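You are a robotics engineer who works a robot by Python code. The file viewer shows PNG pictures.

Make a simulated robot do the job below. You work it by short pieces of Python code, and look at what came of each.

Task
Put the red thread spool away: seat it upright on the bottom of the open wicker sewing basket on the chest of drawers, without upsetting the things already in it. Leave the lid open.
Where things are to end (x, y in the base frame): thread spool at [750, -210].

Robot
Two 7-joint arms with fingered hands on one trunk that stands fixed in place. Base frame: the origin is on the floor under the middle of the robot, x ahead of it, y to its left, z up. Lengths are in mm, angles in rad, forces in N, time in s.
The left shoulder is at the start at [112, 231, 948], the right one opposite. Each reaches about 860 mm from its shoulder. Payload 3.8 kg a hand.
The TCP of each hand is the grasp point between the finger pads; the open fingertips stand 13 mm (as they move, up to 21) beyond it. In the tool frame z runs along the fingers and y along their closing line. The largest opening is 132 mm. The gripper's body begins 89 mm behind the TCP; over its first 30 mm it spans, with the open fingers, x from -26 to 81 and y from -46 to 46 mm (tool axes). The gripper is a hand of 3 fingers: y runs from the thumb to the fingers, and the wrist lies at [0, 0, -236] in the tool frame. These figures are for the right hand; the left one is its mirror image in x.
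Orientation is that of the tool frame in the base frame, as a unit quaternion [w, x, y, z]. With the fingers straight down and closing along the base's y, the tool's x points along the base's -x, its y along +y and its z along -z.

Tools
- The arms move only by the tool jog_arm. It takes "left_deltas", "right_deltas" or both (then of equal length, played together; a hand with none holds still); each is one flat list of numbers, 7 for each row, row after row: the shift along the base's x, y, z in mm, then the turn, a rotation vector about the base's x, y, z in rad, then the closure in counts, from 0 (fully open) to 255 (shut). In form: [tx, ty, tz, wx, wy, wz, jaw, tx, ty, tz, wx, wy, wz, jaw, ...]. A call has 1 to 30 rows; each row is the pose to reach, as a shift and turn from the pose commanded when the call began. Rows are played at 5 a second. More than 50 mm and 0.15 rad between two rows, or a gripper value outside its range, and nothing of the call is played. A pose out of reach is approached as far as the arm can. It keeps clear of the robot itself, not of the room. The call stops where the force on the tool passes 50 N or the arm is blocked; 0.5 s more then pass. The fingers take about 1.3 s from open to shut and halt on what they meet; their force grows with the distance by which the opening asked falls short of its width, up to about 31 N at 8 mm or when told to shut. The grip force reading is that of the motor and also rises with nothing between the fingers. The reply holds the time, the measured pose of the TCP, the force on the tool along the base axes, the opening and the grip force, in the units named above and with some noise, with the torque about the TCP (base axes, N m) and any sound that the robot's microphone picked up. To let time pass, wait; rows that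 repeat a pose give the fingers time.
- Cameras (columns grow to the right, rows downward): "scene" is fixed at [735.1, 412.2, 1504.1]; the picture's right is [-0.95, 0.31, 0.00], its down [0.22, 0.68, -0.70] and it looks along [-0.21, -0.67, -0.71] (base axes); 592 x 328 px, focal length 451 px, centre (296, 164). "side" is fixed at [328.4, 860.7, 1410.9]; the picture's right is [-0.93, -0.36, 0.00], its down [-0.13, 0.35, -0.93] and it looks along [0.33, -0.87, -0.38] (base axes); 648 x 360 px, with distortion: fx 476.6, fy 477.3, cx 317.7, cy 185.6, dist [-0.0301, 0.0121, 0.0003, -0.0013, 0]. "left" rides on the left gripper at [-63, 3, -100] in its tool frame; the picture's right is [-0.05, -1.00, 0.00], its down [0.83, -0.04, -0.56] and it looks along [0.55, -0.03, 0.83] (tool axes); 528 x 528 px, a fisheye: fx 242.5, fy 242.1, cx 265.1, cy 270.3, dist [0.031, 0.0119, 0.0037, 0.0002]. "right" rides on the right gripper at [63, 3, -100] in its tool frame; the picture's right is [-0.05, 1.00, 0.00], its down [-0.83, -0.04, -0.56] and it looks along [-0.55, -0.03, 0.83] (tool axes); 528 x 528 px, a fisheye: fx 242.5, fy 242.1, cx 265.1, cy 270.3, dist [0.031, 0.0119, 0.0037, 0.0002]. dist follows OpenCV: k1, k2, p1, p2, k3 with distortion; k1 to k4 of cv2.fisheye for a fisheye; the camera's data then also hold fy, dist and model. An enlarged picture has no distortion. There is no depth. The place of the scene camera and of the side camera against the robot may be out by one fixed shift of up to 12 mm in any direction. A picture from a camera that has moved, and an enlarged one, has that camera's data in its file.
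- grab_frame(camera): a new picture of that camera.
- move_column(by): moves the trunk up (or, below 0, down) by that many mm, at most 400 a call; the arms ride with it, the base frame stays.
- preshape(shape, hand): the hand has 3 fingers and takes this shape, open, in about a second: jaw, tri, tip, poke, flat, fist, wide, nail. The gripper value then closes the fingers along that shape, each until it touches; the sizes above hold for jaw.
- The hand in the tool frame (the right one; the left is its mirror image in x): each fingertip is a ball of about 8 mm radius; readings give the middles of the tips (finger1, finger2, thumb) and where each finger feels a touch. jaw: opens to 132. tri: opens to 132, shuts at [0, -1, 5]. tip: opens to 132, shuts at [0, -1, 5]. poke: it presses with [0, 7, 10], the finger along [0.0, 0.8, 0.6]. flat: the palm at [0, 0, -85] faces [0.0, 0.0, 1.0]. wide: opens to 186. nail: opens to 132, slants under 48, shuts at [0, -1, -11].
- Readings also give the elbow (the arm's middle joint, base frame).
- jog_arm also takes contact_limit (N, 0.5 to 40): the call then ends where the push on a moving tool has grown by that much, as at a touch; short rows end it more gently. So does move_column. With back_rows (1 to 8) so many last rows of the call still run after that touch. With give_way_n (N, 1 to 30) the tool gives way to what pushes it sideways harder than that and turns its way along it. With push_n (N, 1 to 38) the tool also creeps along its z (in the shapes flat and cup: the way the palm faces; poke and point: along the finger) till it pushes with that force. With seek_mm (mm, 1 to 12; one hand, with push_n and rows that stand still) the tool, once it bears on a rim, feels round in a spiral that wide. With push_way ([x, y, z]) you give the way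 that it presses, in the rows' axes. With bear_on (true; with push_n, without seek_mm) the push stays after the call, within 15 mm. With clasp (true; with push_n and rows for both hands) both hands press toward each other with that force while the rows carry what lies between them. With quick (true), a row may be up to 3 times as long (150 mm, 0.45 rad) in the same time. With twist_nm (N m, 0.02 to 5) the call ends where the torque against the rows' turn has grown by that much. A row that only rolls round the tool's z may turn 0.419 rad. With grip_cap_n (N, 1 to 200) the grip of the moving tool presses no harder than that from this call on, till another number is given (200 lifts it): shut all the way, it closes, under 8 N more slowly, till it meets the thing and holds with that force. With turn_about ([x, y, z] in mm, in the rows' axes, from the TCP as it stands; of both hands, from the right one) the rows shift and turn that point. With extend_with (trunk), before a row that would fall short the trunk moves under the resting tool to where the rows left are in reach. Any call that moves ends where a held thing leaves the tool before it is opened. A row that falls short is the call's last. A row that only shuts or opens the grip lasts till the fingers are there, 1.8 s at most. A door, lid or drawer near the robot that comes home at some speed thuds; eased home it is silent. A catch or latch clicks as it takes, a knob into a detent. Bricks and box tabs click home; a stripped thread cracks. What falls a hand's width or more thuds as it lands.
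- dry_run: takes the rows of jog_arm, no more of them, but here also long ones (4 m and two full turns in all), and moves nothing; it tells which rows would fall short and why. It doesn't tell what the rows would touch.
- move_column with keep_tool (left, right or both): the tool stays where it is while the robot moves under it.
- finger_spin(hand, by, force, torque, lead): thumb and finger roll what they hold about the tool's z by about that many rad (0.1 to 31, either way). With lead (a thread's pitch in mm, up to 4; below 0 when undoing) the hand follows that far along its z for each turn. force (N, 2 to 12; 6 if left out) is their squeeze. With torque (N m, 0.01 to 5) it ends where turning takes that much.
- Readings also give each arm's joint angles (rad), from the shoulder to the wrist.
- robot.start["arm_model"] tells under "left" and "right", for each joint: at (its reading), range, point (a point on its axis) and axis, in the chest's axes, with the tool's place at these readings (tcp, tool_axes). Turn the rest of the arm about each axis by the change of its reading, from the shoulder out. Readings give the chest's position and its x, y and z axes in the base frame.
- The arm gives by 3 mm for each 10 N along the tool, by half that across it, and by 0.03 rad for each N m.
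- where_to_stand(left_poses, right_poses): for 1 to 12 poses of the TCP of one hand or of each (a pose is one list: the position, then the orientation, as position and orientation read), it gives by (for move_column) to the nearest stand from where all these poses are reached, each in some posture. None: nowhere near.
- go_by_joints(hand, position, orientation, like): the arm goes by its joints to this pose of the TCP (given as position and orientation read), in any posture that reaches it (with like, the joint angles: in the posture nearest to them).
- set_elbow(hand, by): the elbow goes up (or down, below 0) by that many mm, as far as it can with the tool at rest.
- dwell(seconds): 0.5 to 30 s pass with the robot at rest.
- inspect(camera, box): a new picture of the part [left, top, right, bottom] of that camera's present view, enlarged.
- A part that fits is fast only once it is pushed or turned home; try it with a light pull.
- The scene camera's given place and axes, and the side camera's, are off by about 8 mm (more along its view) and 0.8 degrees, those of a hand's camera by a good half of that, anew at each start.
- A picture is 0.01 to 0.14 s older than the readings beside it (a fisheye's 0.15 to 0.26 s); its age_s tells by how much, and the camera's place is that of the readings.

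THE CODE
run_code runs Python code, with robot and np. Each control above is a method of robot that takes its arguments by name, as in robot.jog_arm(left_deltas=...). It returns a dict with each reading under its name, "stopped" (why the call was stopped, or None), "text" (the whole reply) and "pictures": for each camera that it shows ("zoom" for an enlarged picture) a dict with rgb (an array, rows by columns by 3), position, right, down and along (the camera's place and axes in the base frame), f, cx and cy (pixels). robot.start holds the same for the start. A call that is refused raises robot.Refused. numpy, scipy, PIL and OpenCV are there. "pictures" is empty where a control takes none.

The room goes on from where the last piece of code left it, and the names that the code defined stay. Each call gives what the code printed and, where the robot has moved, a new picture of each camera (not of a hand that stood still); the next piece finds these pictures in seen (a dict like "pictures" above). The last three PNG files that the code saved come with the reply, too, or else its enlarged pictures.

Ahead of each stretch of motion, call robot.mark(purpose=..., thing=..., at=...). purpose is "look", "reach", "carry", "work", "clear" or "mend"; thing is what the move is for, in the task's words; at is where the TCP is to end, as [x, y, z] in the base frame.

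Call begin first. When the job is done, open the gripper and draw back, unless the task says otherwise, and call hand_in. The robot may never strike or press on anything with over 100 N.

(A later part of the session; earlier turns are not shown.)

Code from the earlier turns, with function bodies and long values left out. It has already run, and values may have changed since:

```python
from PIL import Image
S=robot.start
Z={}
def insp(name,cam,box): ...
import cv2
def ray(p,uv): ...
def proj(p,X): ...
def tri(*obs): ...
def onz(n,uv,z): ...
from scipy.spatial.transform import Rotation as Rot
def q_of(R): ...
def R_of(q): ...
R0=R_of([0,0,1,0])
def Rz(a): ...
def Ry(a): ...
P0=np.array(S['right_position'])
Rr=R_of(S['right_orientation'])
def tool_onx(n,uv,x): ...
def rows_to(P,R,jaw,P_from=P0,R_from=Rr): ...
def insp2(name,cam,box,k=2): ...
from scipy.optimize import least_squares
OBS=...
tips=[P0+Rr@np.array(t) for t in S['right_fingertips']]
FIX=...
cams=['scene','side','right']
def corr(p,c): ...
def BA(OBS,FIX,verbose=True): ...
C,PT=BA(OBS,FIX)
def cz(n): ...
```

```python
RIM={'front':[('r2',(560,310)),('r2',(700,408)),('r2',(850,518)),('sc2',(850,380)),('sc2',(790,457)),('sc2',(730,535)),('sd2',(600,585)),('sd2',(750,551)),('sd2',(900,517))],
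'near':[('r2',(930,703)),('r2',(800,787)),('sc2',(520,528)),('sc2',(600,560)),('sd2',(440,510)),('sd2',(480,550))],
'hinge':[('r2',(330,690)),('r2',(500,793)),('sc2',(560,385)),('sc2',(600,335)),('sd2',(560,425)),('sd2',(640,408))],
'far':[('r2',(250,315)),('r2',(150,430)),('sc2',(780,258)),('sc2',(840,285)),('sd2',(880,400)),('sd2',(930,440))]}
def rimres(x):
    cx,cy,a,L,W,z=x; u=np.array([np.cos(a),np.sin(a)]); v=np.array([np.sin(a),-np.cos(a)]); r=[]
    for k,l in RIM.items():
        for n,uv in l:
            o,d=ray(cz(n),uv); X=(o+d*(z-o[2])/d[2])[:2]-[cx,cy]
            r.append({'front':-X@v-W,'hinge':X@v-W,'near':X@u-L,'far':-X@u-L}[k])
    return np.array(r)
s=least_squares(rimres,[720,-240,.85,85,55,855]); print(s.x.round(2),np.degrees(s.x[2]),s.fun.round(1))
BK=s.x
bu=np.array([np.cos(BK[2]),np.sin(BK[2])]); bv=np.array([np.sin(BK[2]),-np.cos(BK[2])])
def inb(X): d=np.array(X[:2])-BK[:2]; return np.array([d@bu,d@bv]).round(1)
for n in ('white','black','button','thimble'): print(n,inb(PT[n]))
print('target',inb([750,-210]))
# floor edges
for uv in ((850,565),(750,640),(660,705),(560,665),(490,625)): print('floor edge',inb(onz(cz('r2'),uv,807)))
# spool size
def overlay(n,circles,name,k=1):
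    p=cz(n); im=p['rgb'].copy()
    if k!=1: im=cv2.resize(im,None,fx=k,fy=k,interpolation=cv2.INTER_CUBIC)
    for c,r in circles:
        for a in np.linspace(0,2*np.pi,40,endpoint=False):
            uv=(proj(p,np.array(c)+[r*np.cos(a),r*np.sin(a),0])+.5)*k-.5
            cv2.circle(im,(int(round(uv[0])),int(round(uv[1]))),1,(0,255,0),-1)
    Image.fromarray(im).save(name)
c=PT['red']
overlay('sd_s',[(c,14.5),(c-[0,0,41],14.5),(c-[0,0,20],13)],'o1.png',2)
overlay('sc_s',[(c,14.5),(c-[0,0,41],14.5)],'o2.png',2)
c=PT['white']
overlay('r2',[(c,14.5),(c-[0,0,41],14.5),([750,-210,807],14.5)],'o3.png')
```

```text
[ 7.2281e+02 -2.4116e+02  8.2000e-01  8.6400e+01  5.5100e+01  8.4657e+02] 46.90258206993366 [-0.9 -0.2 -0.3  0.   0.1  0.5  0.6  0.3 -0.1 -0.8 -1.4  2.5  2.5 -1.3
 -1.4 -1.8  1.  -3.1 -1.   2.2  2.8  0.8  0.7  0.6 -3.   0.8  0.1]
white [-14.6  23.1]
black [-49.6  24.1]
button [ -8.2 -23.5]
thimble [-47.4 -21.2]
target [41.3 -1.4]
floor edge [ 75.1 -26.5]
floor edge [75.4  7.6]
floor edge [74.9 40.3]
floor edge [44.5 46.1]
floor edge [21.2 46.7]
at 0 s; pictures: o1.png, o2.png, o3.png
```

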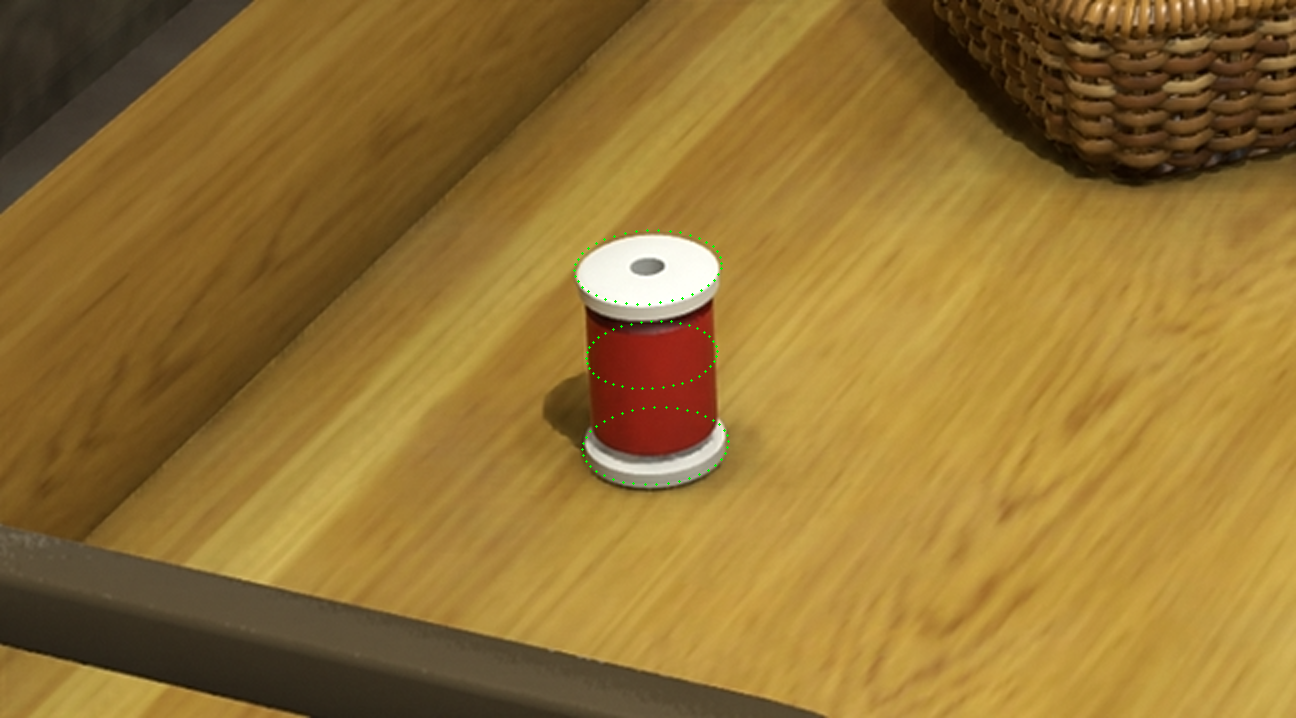

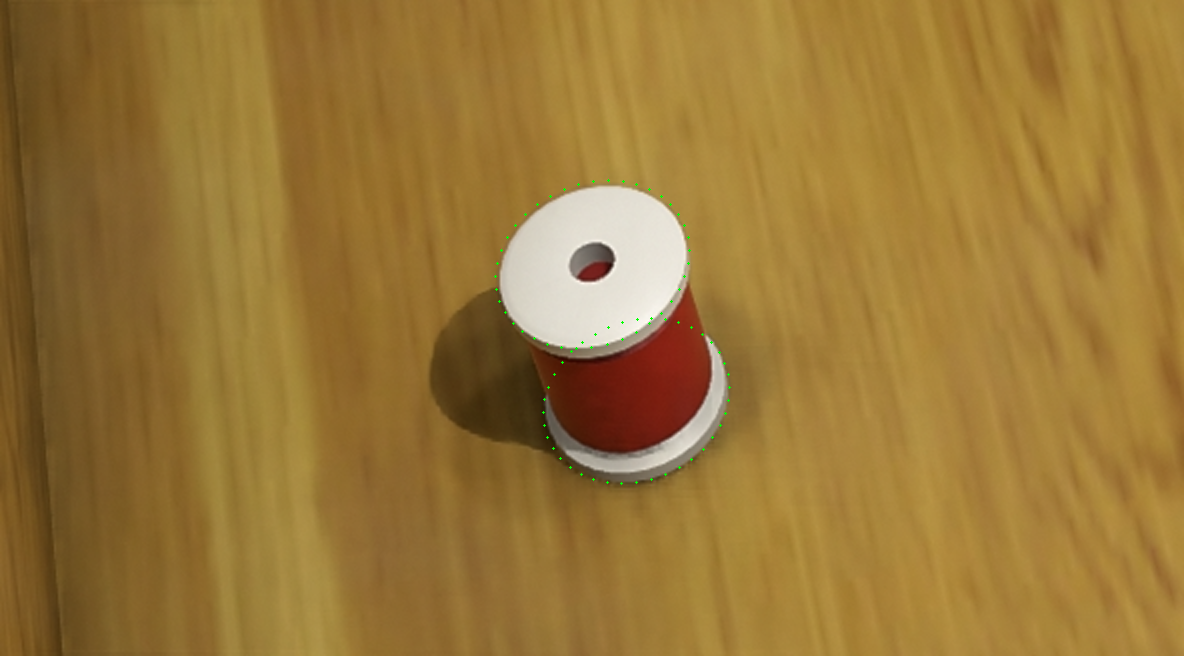

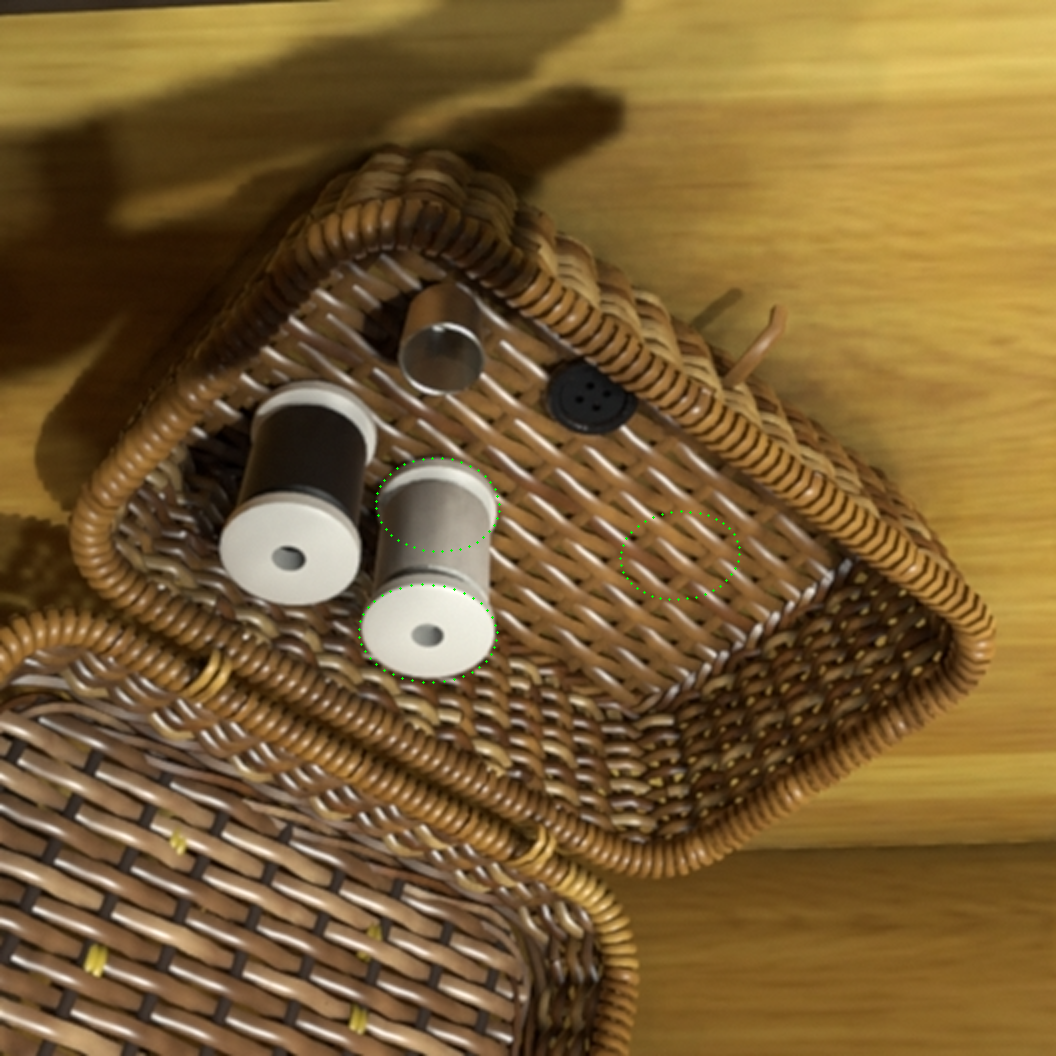

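```python
def hand_pts(w):
    y=w/2+8; zt=13-(y-41)**2/136
    out=[]
    for x,sg in ((12,1),(-12,1),(0,-1)):
        a=np.array([x,sg*y,zt]); b=np.array([x,sg*y,zt-17]); c=np.array([x,sg*38,-92]); m=b+(c-b)*.42+[0,sg*4,0]
        for p,q,r0,r1 in ((a,b,8.5,10),(b,m,10,11),(m,c,11,12)):
            for t in np.linspace(0,1,8): out.append(list(p+(q-p)*t)+[r0+(r1-r0)*t])
    return np.array(out)
def clear(P,R,w):
    H=hand_pts(w); X=P+H[:,:3]@R.T; r=H[:,3]
    d=X[:,:2]-BK[:2]; a=np.abs(d@bu); b=np.abs(d@bv); rc=18
    qx=a-(BK[3]-rc); qy=b-(BK[4]-rc)
    sd=np.hypot(np.maximum(qx,0),np.maximum(qy,0))+np.minimum(np.maximum(qx,qy),0)-rc
    rim=(np.hypot(sd,np.maximum(X[:,2]-BK[5],0))-4.5-r).min()
    ws=(np.hypot(np.maximum(np.hypot(*(X[:,:2]-PT['white'][:2]).T)-14,0),np.maximum(X[:,2]-850,0))-r).min()
    # lid: plane rising from hinge, leaning back ~15 deg
    lv=d@bv-(BK[4]+6); lz=X[:,2]-853
    lid=(np.where(lz>0,-(lv*np.cos(.2)-lz*np.sin(.2)),99)-4.5-r).min()
    return round(rim,1),round(ws,1),round(lid,1)
for tilt in (32,):
  for yaw in (-40,-30,-20,-10,0,10,17,25,35,47,60):
    R=Rz(yaw)@Ry(-tilt)@R0
    P=np.array([750,-210,807+26])-8*R[:,2]
    r=robot.dry_run(right_deltas=rows_to(P+[0,0,70],R,120)+rows_to(P,R,120))
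    print(tilt,yaw,clear(P,R,26),clear(P,R,40),r['text'][:60])
for tilt in (28,30,32):
  for yaw in (0,10,17):
    R=Rz(yaw)@Ry(-tilt)@R0
    P=np.array([786.4,-21.7,802.5+26])-8*R[:,2]
    r=robot.dry_run(right_deltas=rows_to(P-70*R[:,2],R,120)+rows_to(P,R,120)+rows_to(P+[0,0,70],R,120))
    print(tilt,yaw,r['text'][:120])
```

```text
32 -40 (np.float64(6.6), np.float64(19.0), np.float64(48.9)) (np.float64(0.7), np.float64(12.5), np.float64(48.2)) every row is in reach
right fingertips at the last pose, as 
32 -30 (np.float64(6.5), np.float64(17.8), np.float64(52.8)) (np.float64(2.0), np.float64(10.8), np.float64(51.7)) every row is in reach
right fingertips at the last pose, as 
32 -20 (np.float64(4.1), np.float64(15.5), np.float64(49.5)) (np.float64(1.5), np.float64(9.3), np.float64(46.2)) every row is in reach
right fingertips at the last pose, as 
32 -10 (np.float64(2.6), np.float64(12.3), np.float64(44.8)) (np.float64(0.0), np.float64(6.0), np.float64(40.6)) every row is in reach
right fingertips at the last pose, as 
32 0 (np.float64(2.0), np.float64(9.6), np.float64(40.1)) (np.float64(-1.1), np.float64(4.2), np.float64(35.2)) every row is in reach
right fingertips at the last pose, as 
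32 10 (np.float64(2.5), np.float64(8.4), np.float64(35.7)) (np.float64(-1.2), np.float64(3.8), np.float64(30.1)) every row is in reach
right fingertips at the last pose, as 
32 17 (np.float64(3.4), np.float64(8.5), np.float64(32.7)) (np.float64(-0.7), np.float64(4.9), np.float64(26.9)) every row is in reach
right fingertips at the last pose, as 
32 25 (np.float64(5.1), np.float64(9.2), np.float64(29.7)) (np.float64(0.6), np.float64(7.0), np.float64(23.5)) every row is in reach
right fingertips at the last pose, as 
32 35 (np.float64(8.1), np.float64(11.6), np.float64(25.0)) (np.float64(3.1), np.float64(10.8), np.float64(20.0)) every row is in reach
right fingertips at the last pose, as 
32 47 (np.float64(13.1), np.float64(16.1), np.float64(18.8)) (np.float64(7.7), np.float64(16.9), np.float64(14.7)) every row is in reach
right fingertips at the last pose, as 
32 60 (np.float64(15.4), np.float64(22.4), np.float64(9.6)) (np.float64(10.0), np.float64(24.5), np.float64(9.6)) every row is in reach
right fingertips at the last pose, as 
28 0 every row is in reach
right fingertips at the last pose, as now bent (base frame): [[774.0, 52.0, 896.0], [795.0, 52.0, 
28 10 every row is in reach
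right fingertips at the last pose, as now bent (base frame): [[761.0, 49.0, 896.0], [782.0, 53.0, 
28 17 every row is in reach
right fingertips at the last pose, as now bent (base frame): [[753.0, 45.0, 896.0], [773.0, 52.0, 
30 0 every row is in reach
right fingertips at the last pose, as now bent (base frame): [[774.0, 52.0, 895.0], [795.0, 52.0, 
30 10 every row is in reach
right fingertips at the last pose, as now bent (base frame): [[762.0, 49.0, 895.0], [782.0, 53.0, 
30 17 every row is in reach
right fingertips at the last pose, as now bent (base frame): [[753.0, 45.0, 895.0], [773.0, 52.0, 
32 0 every row is in reach
right fingertips at the last pose, as now bent (base frame): [[774.0, 52.0, 895.0], [795.0, 52.0, 
32 10 every row is in reach
right fingertips at the last pose, as now bent (base frame): [[762.0, 49.0, 895.0], [782.0, 53.0, 
32 17 every row is in reach
right fingertips at the last pose, as now bent (base frame): [[753.0, 46.0, 895.0], [773.0, 51.0,
at 0 s; pictures: scene, side
```

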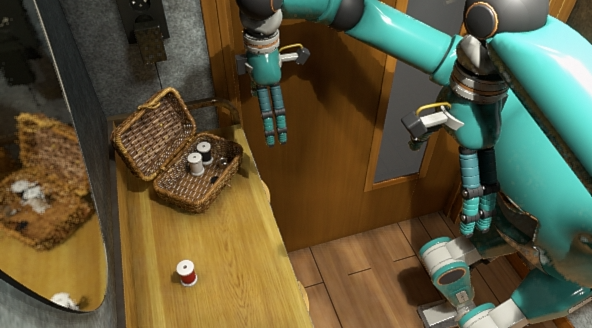

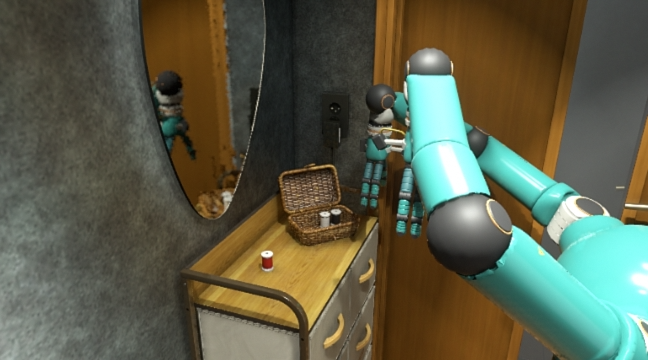

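```python
for nm,a,b in (('loop tip',(495,92),(618,37)),('loop root',(395,108),(537,58)),('lid top near corner',(297,232),(352,112)),('lid top far corner',(555,22),(762,52))):
    X,e=tri((cz('sc2'),a),(cz('sd2'),b)); print(nm,X,e,inb(X))
Z['sc0']=dict(S['pictures']['scene'],cam='scene'); Z['sd0']=dict(S['pictures']['side'],cam='side'); Z['r0']=dict(S['pictures']['right'],cam='right',Rt=Rr,Pt=P0)
for uv in ((290,250),(440,213)): print('door foot',onz(cz('sc0'),uv,0))
for uv in ((192,10),(198,80),(201,140)): print('door foot r',onz(cz('r0'),uv,0))
for uv in ((230,372),(430,372)): pass
print('chest front edge',onz(cz('sc0'),(285,250),803),onz(cz('sc0'),(310,320),803))
print('back of top',onz(cz('sc2'),(345,560),803),onz(cz('sc2'),(350,650),803))
R=Rz(47)@Ry(-30)@R0
P=np.array([750,-210,807+26])-8*R[:,2]
print(robot.dry_run(right_deltas=rows_to(P+[0,0,70],R,120)+rows_to(P,R,120))['text'])
insp2('sc_h','scene',[225,0,325,150]);insp2('sc_l','scene',[390,50,530,245]);
```

```text
loop tip [ 768.9 -290.1  980. ] [0.6, 0.6] [-4.2 67.1]
loop root [ 809.2 -319.1  958.4] [0.6, 0.6] [  2.1 116.3]
lid top near corner [ 851.2 -259.8  954.2] [2.1, 2.1] [ 74.1 106.5]
lid top far corner [ 742.  -362.4  954.6] [0.1, 0.1] [-75.4  96.8]
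door foot [ 445.8 -522.4    0. ]
door foot [-209.2 -502.6    0. ]
door foot r [   4.3 -498.7    0. ]
door foot r [ 308.9 -496.6    0. ]
door foot r [ 561.7 -510.4    0. ]
chest front edge [611.  -27.7 803. ] [611.7 111.6 803. ]
back of top [ 872.6 -234.4  803. ] [ 873.8 -186.7  803. ]
every row is in reach
right fingertips at the last pose, as now bent (base frame): [[687.0, -168.0, 830.0], [702.0, -153.0, 842.0], [803.0, -263.0, 836.0]]
at 0 s; pictures: scene, side, sc_h.png, sc_l.png
```

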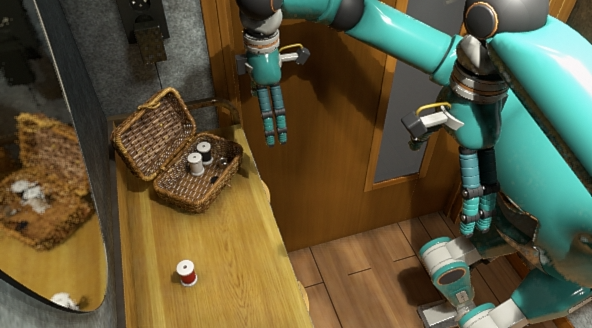

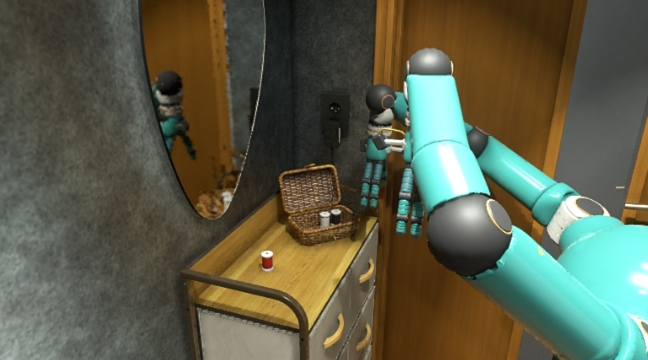

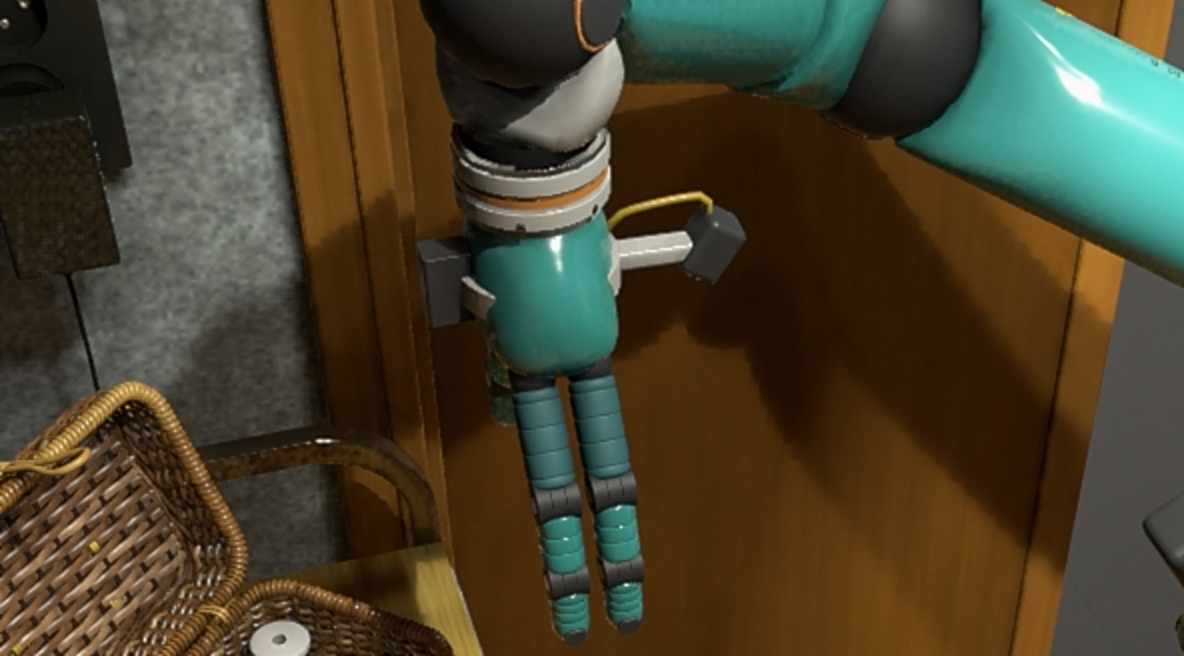

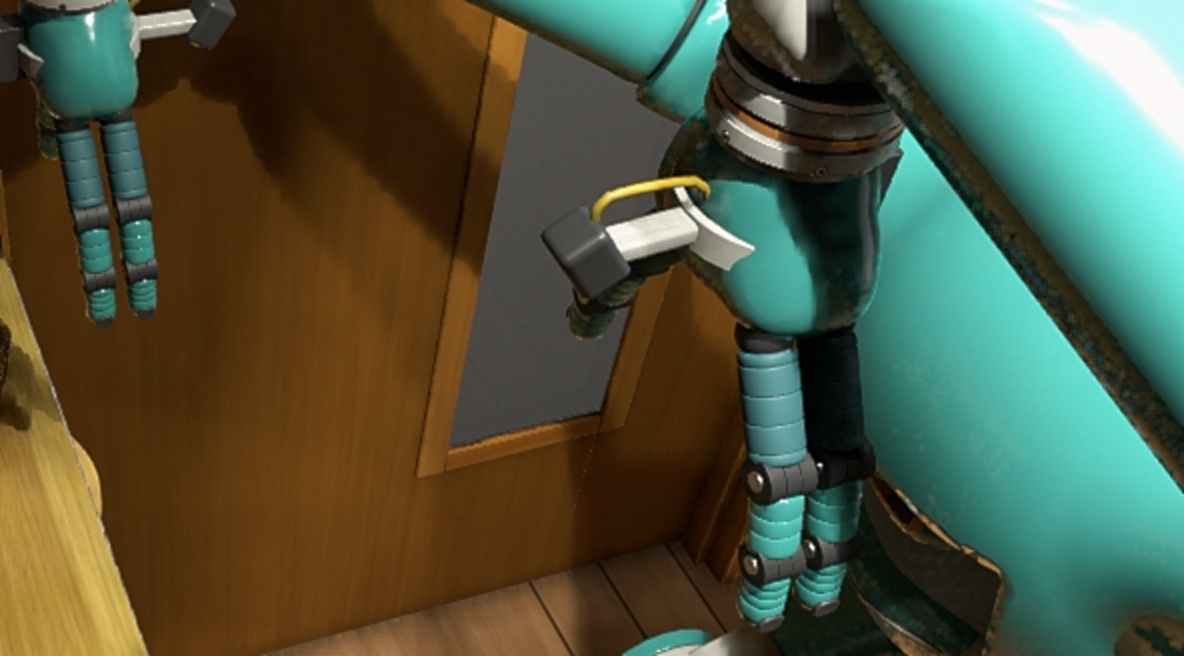

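```python
CMD={'P':P0.copy(),'R':Rr.copy(),'j':0}
def ease(n):
    t=np.arange(1,n+1)/n; return t*t*(3-2*t)
def mk(poses):
    rows=[]
    for P,R,j in poses: rows+=list(map(float,np.array(P)-CMD['P']))+list(map(float,Rot.from_matrix(R@CMD['R'].T).as_rotvec()))+[float(j)]
    return rows
def line(P,R,j,n):
    w=Rot.from_matrix(R@CMD['R'].T).as_rotvec()
    return [(CMD['P']+(np.array(P)-CMD['P'])*s,Rot.from_rotvec(w*s).as_matrix()@CMD['R'],CMD['j']+(j-CMD['j'])*s) for s in ease(n)]
def play(poses,**kw):
    global last
    r=robot.jog_arm(right_deltas=mk(poses),**kw); last=r
    if r['stopped'] is None: CMD.update(P=np.array(poses[-1][0],float),R=poses[-1][1],j=poses[-1][2])
    else: CMD.update(P=np.array(r['right_position']),R=R_of(r['right_orientation']))
    print('\n'.join(l for l in r['text'].split('\n') if not l.startswith('left')))
    return r
Rg=Rz(15)@Ry(-30)@R0
Pg=np.array([786.4,-21.7,802.5+25.5])-8*Rg[:,2]
Ppre=Pg-60*Rg[:,2]
ps=line(Ppre,Rg,140,10)
print(robot.dry_run(right_deltas=mk(ps))['text'])
robot.mark(purpose='reach',thing='red thread spool',at=Pg.round().tolist())
r=play(ps); print(Ppre)
```

```text
every row is in reach
right fingertips at the last pose, as now bent (base frame): [[726.0, 39.0, 877.0], [747.0, 44.0, 889.0], [775.0, -103.0, 883.0]]
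t: 2.5
right_position: [753.0, -30.4, 886.0]
right_orientation: [0.258, -0.127, 0.957, 0.033]
right_wrist_force: [0.5, 0.0, -0.5]
right_moment: [0.03, -0.01, 0.01]
right_width: 56.0
right_grip_force: 0.1
right_shape: jaw
right_fingertips: [[13.0, 34.9, 5.1], [-11.2, 34.9, 4.6], [-1.3, -37.1, 3.7]]
right_joint angles: [2.424, 0.712, -1.33, 1.012, 1.456, -1.349, -0.974]
right_elbow: [427.2, -260.6, 1023.6]
right joints allow a turn about the tool's z of: [4.014, -1.92]
trunk travel left (down, up): [-225.0, 257.0]
chest position: [68.4, -0.2, 928.4]
chest axes: [[0.7997, 0.0, -0.6003], [0.0, 1.0, 0.0], [0.6003, 0.0001, 0.7997]]
[753.55852191 -30.49984753 886.88972746]
at 2 s; pictures: scene, right, side
```

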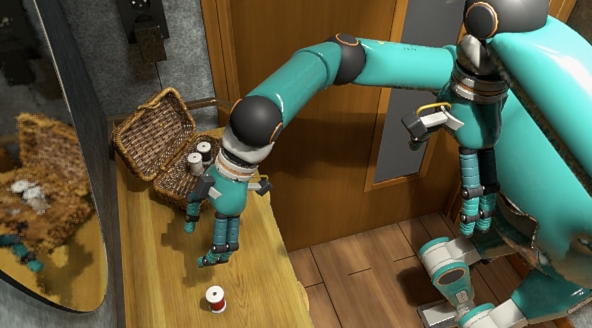

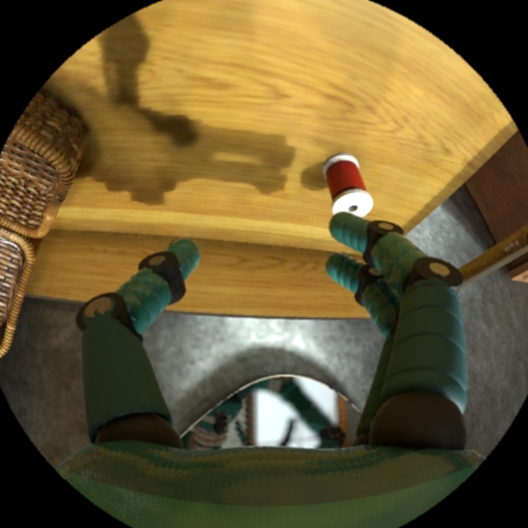

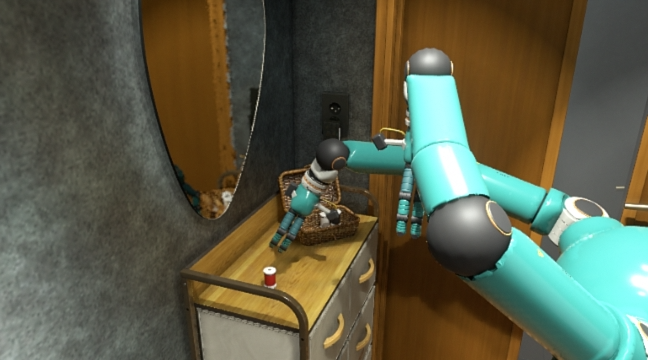

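```python
def hinsp(name,box,k=2):
    p=insp2(name,'right',box,k); p['Rt']=R_of(last['right_orientation']); p['Pt']=np.array(last['right_position']); return p
insp2('sc3','scene',[170,215,260,320]);insp2('sd3','side',[240,215,320,300]);hinsp('r3',[300,140,410,300]);
```

```text
at 2 s; pictures: sc3.png, sd3.png, r3.png
```

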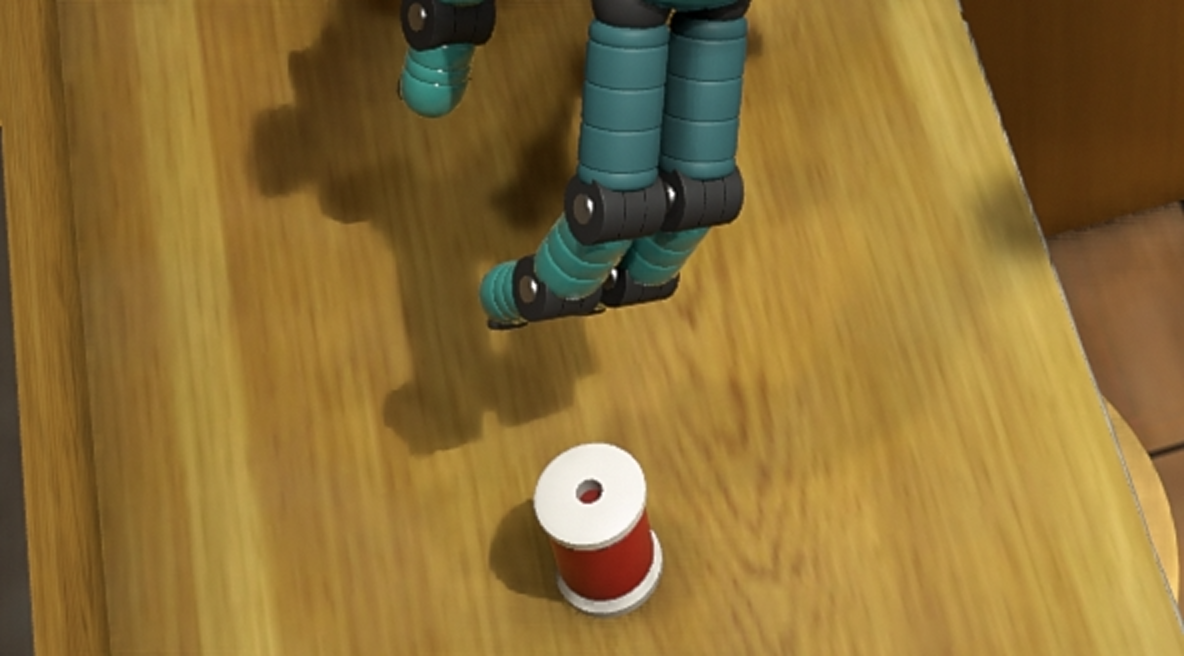

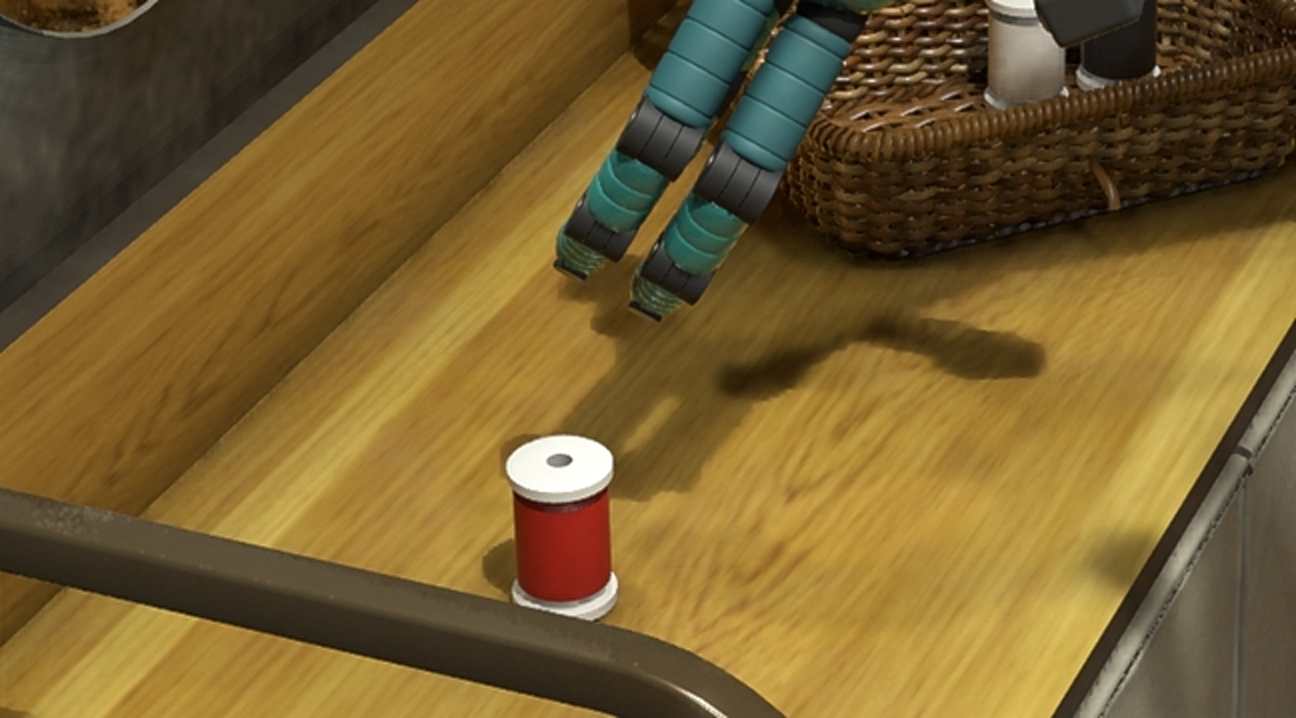

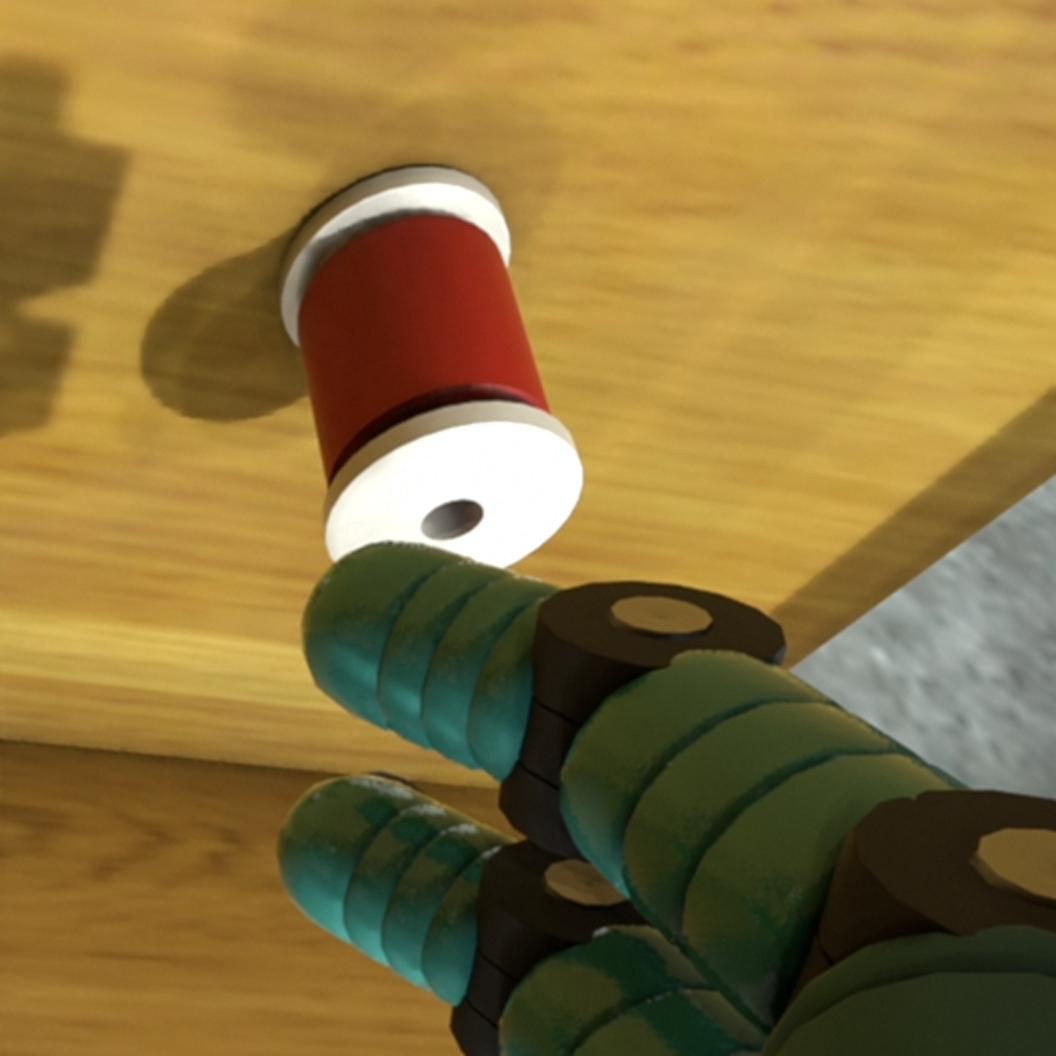

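```python
P1=np.array(last['right_position']); R1=R_of(last['right_orientation'])
tips1=[P1+R1@np.array(t) for t in last['right_fingertips']]
print(tri((cz('sc3'),(589,491)),(cz('sd3'),(559.5,460.5)),(cz('r3'),(452,519))))
for t in tips1: print(t.round(1),[proj(cz(n),t).round() for n in ('sc3','sd3','r3')])
print('peg',proj(cz('sd3'),PT['peg']))
OBS['red2']=[('sc3',(589,491)),('sd3',(559.5,460.5)),('r3',(452,519))]
C,PT=BA(OBS,FIX)
def tool_onx(p,uv,x,P,R):
    o,d=ray(p,uv); o=R.T@(o-P); d=R.T@d
    return (o+d*(x-o[0])/d[0]).round(1)
Z['r1']=dict(seen['right'],cam='right',Rt=R1,Pt=P1)
print('open: f1',tool_onx(cz('r_f'),(225,229),22,P0,Rr),tool_onx(cz('r_f'),(304,339),23,P0,Rr),'th',tool_onx(cz('r_t'),(268,208),10,P0,Rr),tool_onx(cz('r_t'),(216,342),11,P0,Rr))
print('now: f1',tool_onx(cz('r3'),(662,615),23,P1,R1),tool_onx(cz('r1'),(437,268),24,P1,R1),'th',tool_onx(cz('r1'),(156,261),9,P1,R1),tool_onx(cz('r1'),(97,307),10,P1,R1))
hinsp('r4',[60,220,220,400]);
```

```text
(array([753.2,  34.1, 839.1]), [5.3, 0.6, 5.7])
[735.5   1.  875. ] [array([596., 282.]), array([667., 295.]), array([354., 606.])]
[755.5   6.4 887.6] [array([516., 294.]), array([590., 250.]), array([324., 845.])]
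[765.5 -65.5 883.5] [array([433.,  89.]), array([668., 141.]), array([-440.,  791.])]
peg [1115.89694161  204.19051002]
scene [ 16.7 -16.7   1.4] [ 1.16 -0.13 -1.9 ]
side [10.4 -1.3 -4.8] [-0.33 -0.67 -1.13]
right [-2.7 -0.6 -1.5] [ 0.23 -0.75  0.11]
white [ 727.8 -267.7  853.4] [1.  0.9 1.1]
black [ 704.3 -293.3  853.2] [0.9 0.9 1.1]
y1 [ 775.3 -337.9  894.6] [1.3 1.2 1.1]
y2 [ 773.3 -325.9  869.2] [1.2 1.2 1.2]
y3 [ 817.9 -290.1  885.5] [1.4 1.1 1.2]
y4 [ 811.4 -287.   868.5] [1.4 1.1 1.2]
button [ 699.6 -231.4  811.7] [0.9 0.8 1.2]
thimble [ 674.1 -261.   829.8] [0.9 0.8 1.2]
peg [ 673.5 -192.7  820.4] [0.8 0.7 1. ]
red [791.  -30.  844.7] [1.2 1.2 1.4]
corner [ 604.  -384.2  807.8] [1.  2.  1.6]
red2 [756.1  31.2 842.5] [1.1 0.9 1.1]
res [-0.2  0.1  0.2  0.5 -0.  -0.4  0.3 -0.8 -0.3 -0.2 -0.3 -0.5  0.4 -0.3
 -0.7 -0.1  0.6 -0.2 -0.1  0.4  0.1 -0.   0.1  0.5 -0.5  0.9  0.1  0.8
  0.5  0.5  0.1 -0.6 -0.3 -0.7 -0.8  1.2  1.3  0.9  0.4 -0.6 -0.6 -0.5
 -0.1  0.7  0.4 -0.2  0.1  0.5 -0.1  0.2  0.2 -0.1  0.1 -0.2 -0.1  0.1
 -1.5 -1.1 -0.3  0.2  1.2 -0.9 -1.6 -0.8 -0.6 -0.5  0.6  1.2  1.5 -1.3
  0.9  0.8  0.3 -0.5 -1.5  0.6]
open: f1 [ 22.   66.7 -22.8] [ 23.   56.  -52.9] th [ 10.  -70.9 -17.8] [ 11.  -58.1 -48.1]
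now: f1 [ 23.   48.  -21.2] [ 24.   51.3 -51.9] th [  9.  -48.4 -16.4] [ 10.  -61.  -47.9]
at 2 s; pictures: r4.png
```

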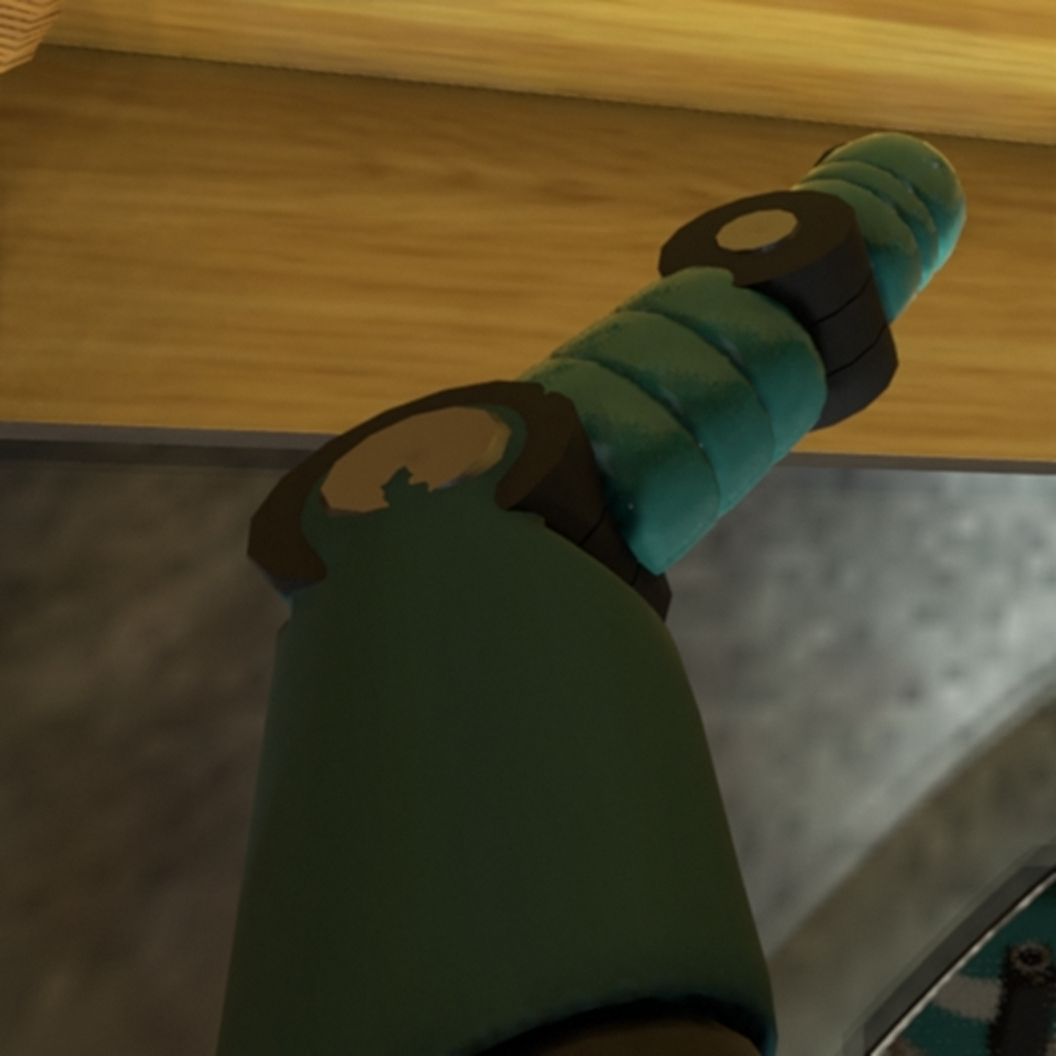

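```python
red2=OBS.pop('red2'); C,PT=BA(OBS,FIX,False)
import itertools
for a,b in itertools.combinations(red2,2): print(a[0],b[0],tri((cz(a[0]),a[1]),(cz(b[0]),b[1])))
for n,uv in red2: print(n,onz(cz(n),uv,843.8))
print({k:v for k,v in Z['r3'].items() if k!='rgb'})
print(P1+R1@np.array([63,3,-100]), Rr.T@(Z['r2']['position']-P0), R1.T@(Z['r3']['position']-P1),Rr.T@Z['r2']['along'],R1.T@Z['r3']['along'])
def balls(n,pts,name,r=8):
    p=cz(n); im=p['rgb'].copy()
    for X in pts:
        d=X-p['position']; d/=np.linalg.norm(d); a=np.cross(d,[0,0,1.]);a/=np.linalg.norm(a); b=np.cross(d,a)
        for t in np.linspace(0,2*np.pi,36,endpoint=False):
            uv=proj(p,X+r*(a*np.cos(t)+b*np.sin(t))); cv2.circle(im,(int(round(uv[0])),int(round(uv[1]))),1,(255,0,255),-1)
    Image.fromarray(im).save(name)
insp2('sc4','scene',[180,215,240,315]);insp2('sd4','side',[255,228,305,290]);hinsp('r5',[150,140,410,310]);
balls('sc4',tips1,'o1.png');balls('sd4',tips1,'o2.png');balls('r5',tips1,'o3.png')
```

```text
sc3 sd3 (array([749.2,  40.7, 843.5]), [0.1, 0.1])
sc3 r3 (array([753.4,  34.2, 839.4]), [5.5, 5.5])
sd3 r3 (array([755.9,  31.6, 839.1]), [2.7, 2.7])
sc3 [749.1  40.7 843.8]
sd3 [749.   41.2 843.8]
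r3 [755.   29.  843.8]
{'position': array([650.9, -53.7, 941.3]), 'right': array([-0.2154,  0.9763,  0.0232]), 'down': array([0.4357, 0.075 , 0.897 ]), 'along': array([ 0.874 ,  0.2034, -0.4414]), 'f': 1309.0, 'cx': -53.1, 'cy': 874.9, 'age_s': 0.203, 'cam': 'right', 'Rt': array([[-0.83455295, -0.26020201,  0.48560919],
       [-0.22613344,  0.96555129,  0.12874151],
       [-0.50237938, -0.00237087, -0.86464405]]), 'Pt': array([753. , -30.4, 886. ])}
[651.08163912 -54.62390362 940.80739193] [  62.9    4.  -100.3] [  62.69518582    3.93817129 -100.39519153] [-0.5538 -0.0281  0.8322] [-0.55364456 -0.02997692  0.83226234]
at 2 s; pictures: o1.png, o2.png, o3.png
```

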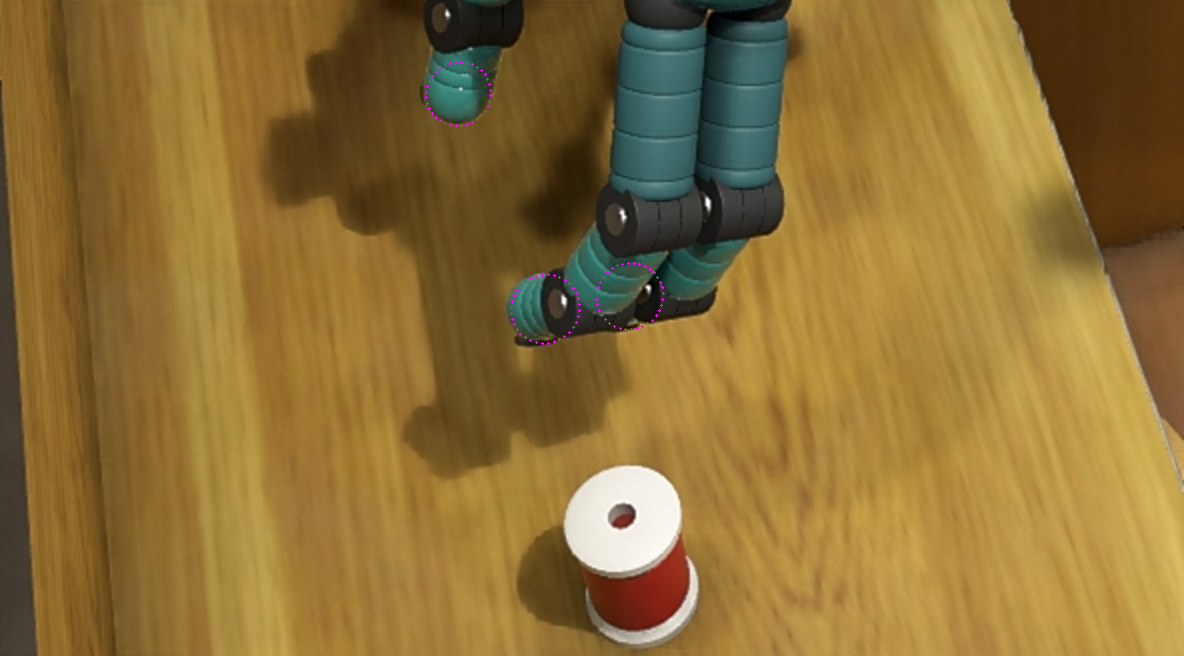

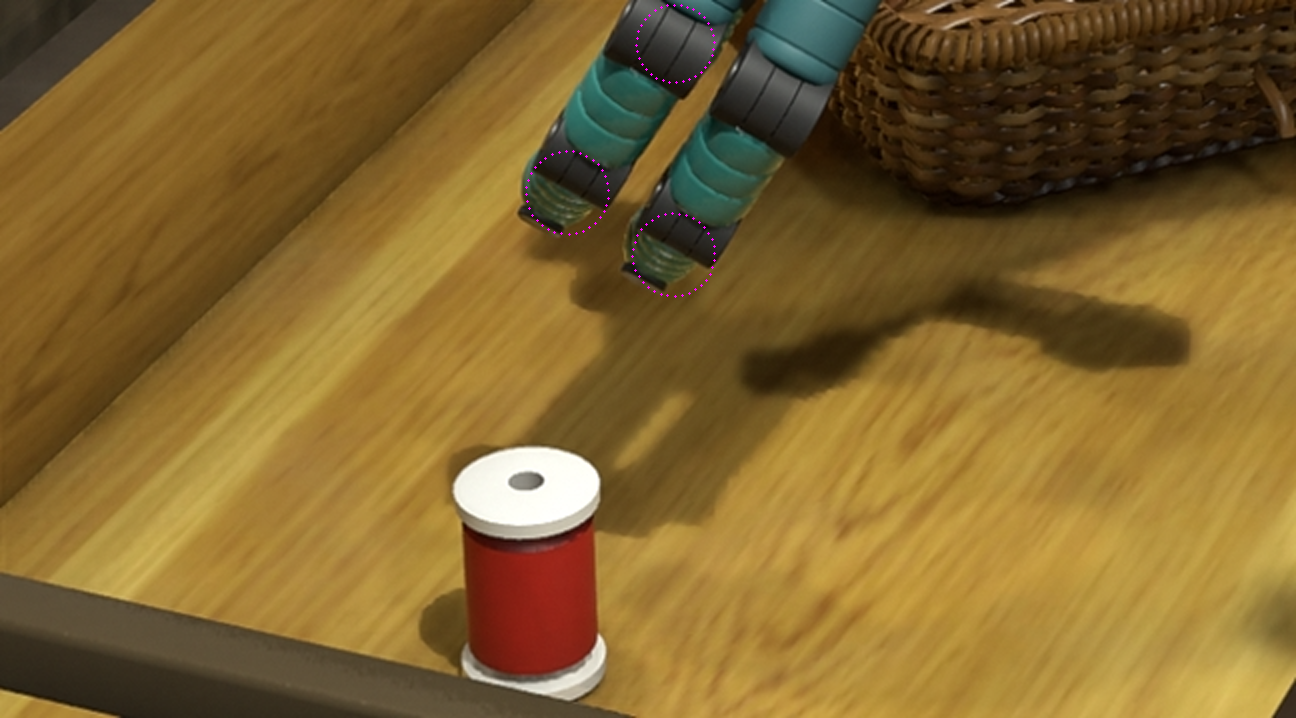

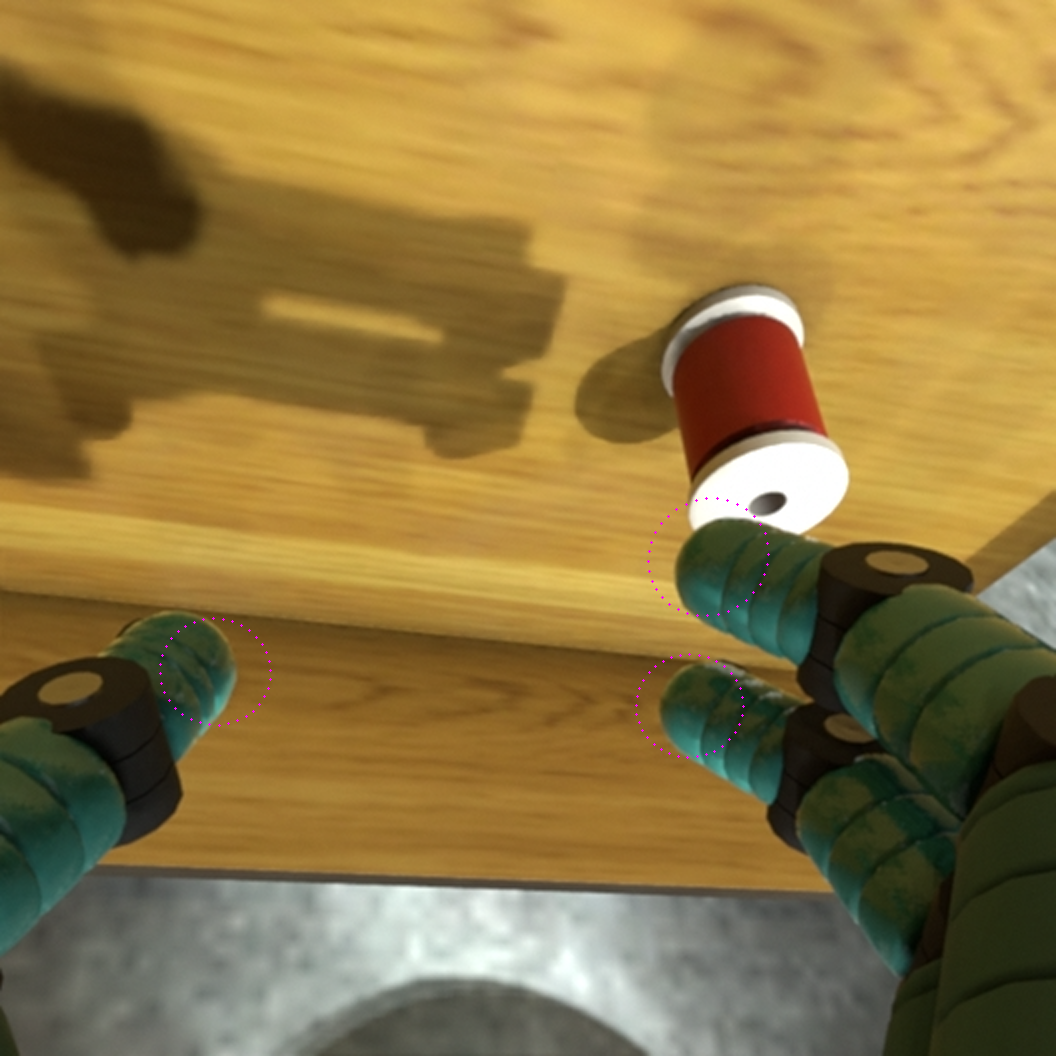

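```python
print(onz(cz('sc4'),(621.5,516),843.8),onz(cz('sd4'),(526,481),843.8))
def redc(p):
    im=p['rgb'].astype(int); m=(im[...,0]>90)&(im[...,0]>2.6*im[...,1])&(im[...,0]>2.6*im[...,2])
    n,l,st,ce=cv2.connectedComponentsWithStats(m.astype(np.uint8)); i=1+np.argmax(st[1:,4]); return ce[i].round(1),st[i,4]
import time
for k in range(2):
    for cam in ('scene','right'):
        g=robot.grab_frame(camera=cam); print(cam,g['text'][:80].replace('\n',' | '),g['pictures'][cam]['age_s'],redc(g['pictures'][cam]))
    time.sleep(.5)
print(redc(Z['r1']))
```

```text
[749.2  40.8 843.8] [749.   41.2 843.8]
scene taken 0.026 (array([218.4, 305. ]), np.int32(59))
right taken 0.203 (array([344.5, 176.9]), np.int32(701))
scene taken 0.026 (array([218.4, 305. ]), np.int32(59))
right taken 0.203 (array([348.4, 175.3]), np.int32(504))
(array([345.8, 176.9]), np.int32(615))
at 2 s; pictures: none, as the robot has not moved
```

```python
def T(X,P=P1,R=R1): return (R.T@(X-P)).round(1)
for nm,a,b in (('f2 dist',(590,303),(580,168)),('f2 mid',(655,220),(665,45)),('f1 dist',(680,293),(690,228)),('f1 mid',(745,210),(773,103))):
    X,e=tri((cz('sc4'),a),(cz('sd4'),b)); print(nm,T(X),e)
print('f2 discs',tool_onx(cz('sc4'),(558,304),-21,P1,R1),tool_onx(cz('sc4'),(616,219),-22,P1,R1),'thumb',tool_onx(cz('sc4'),(441,17),-11,P1,R1))
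for x in (8,10,12,14): print(x,'thumb',tool_onx(cz('r4'),(757,230),x-1,P1,R1),tool_onx(cz('r4'),(418,460),x,P1,R1),'f1',tool_onx(cz('r3'),(662,615),x+12,P1,R1),tool_onx(cz('r1'),(437,268),x+13,P1,R1))
insp2('sc5','scene',[170,150,280,275]);
```

```text
f2 dist [-12.5  48.7 -10.7] [1.1, 1.1]
f2 mid [-12.6  55.8 -46. ] [0.2, 0.2]
f1 dist [ 11.2  50.9 -12. ] [0.8, 0.8]
f1 mid [ 10.1  58.3 -47.9] [0.2, 0.2]
f2 discs [-21.   48.1 -12.6] [-22.   53.8 -46.2] thumb [-11.  -43.7 -17.5]
8 thumb [  7.  -49.6 -13.8] [  8.  -61.2 -47.2] f1 [ 20.   50.3 -15.3] [ 21.   53.6 -48.4]
10 thumb [  9.  -47.5 -17.2] [ 10.  -58.6 -49.3] f1 [ 22.   47.8 -19.8] [ 23.   50.8 -51.3]
12 thumb [ 11.  -45.5 -20.6] [ 12.  -56.1 -51.5] f1 [ 24.   45.3 -24.3] [ 25.   48.1 -54.1]
14 thumb [ 13.  -43.5 -24.1] [ 14.  -53.6 -53.7] f1 [ 26.   42.8 -28.9] [ 27.   45.4 -57. ]
at 2 s; pictures: sc5.png
```

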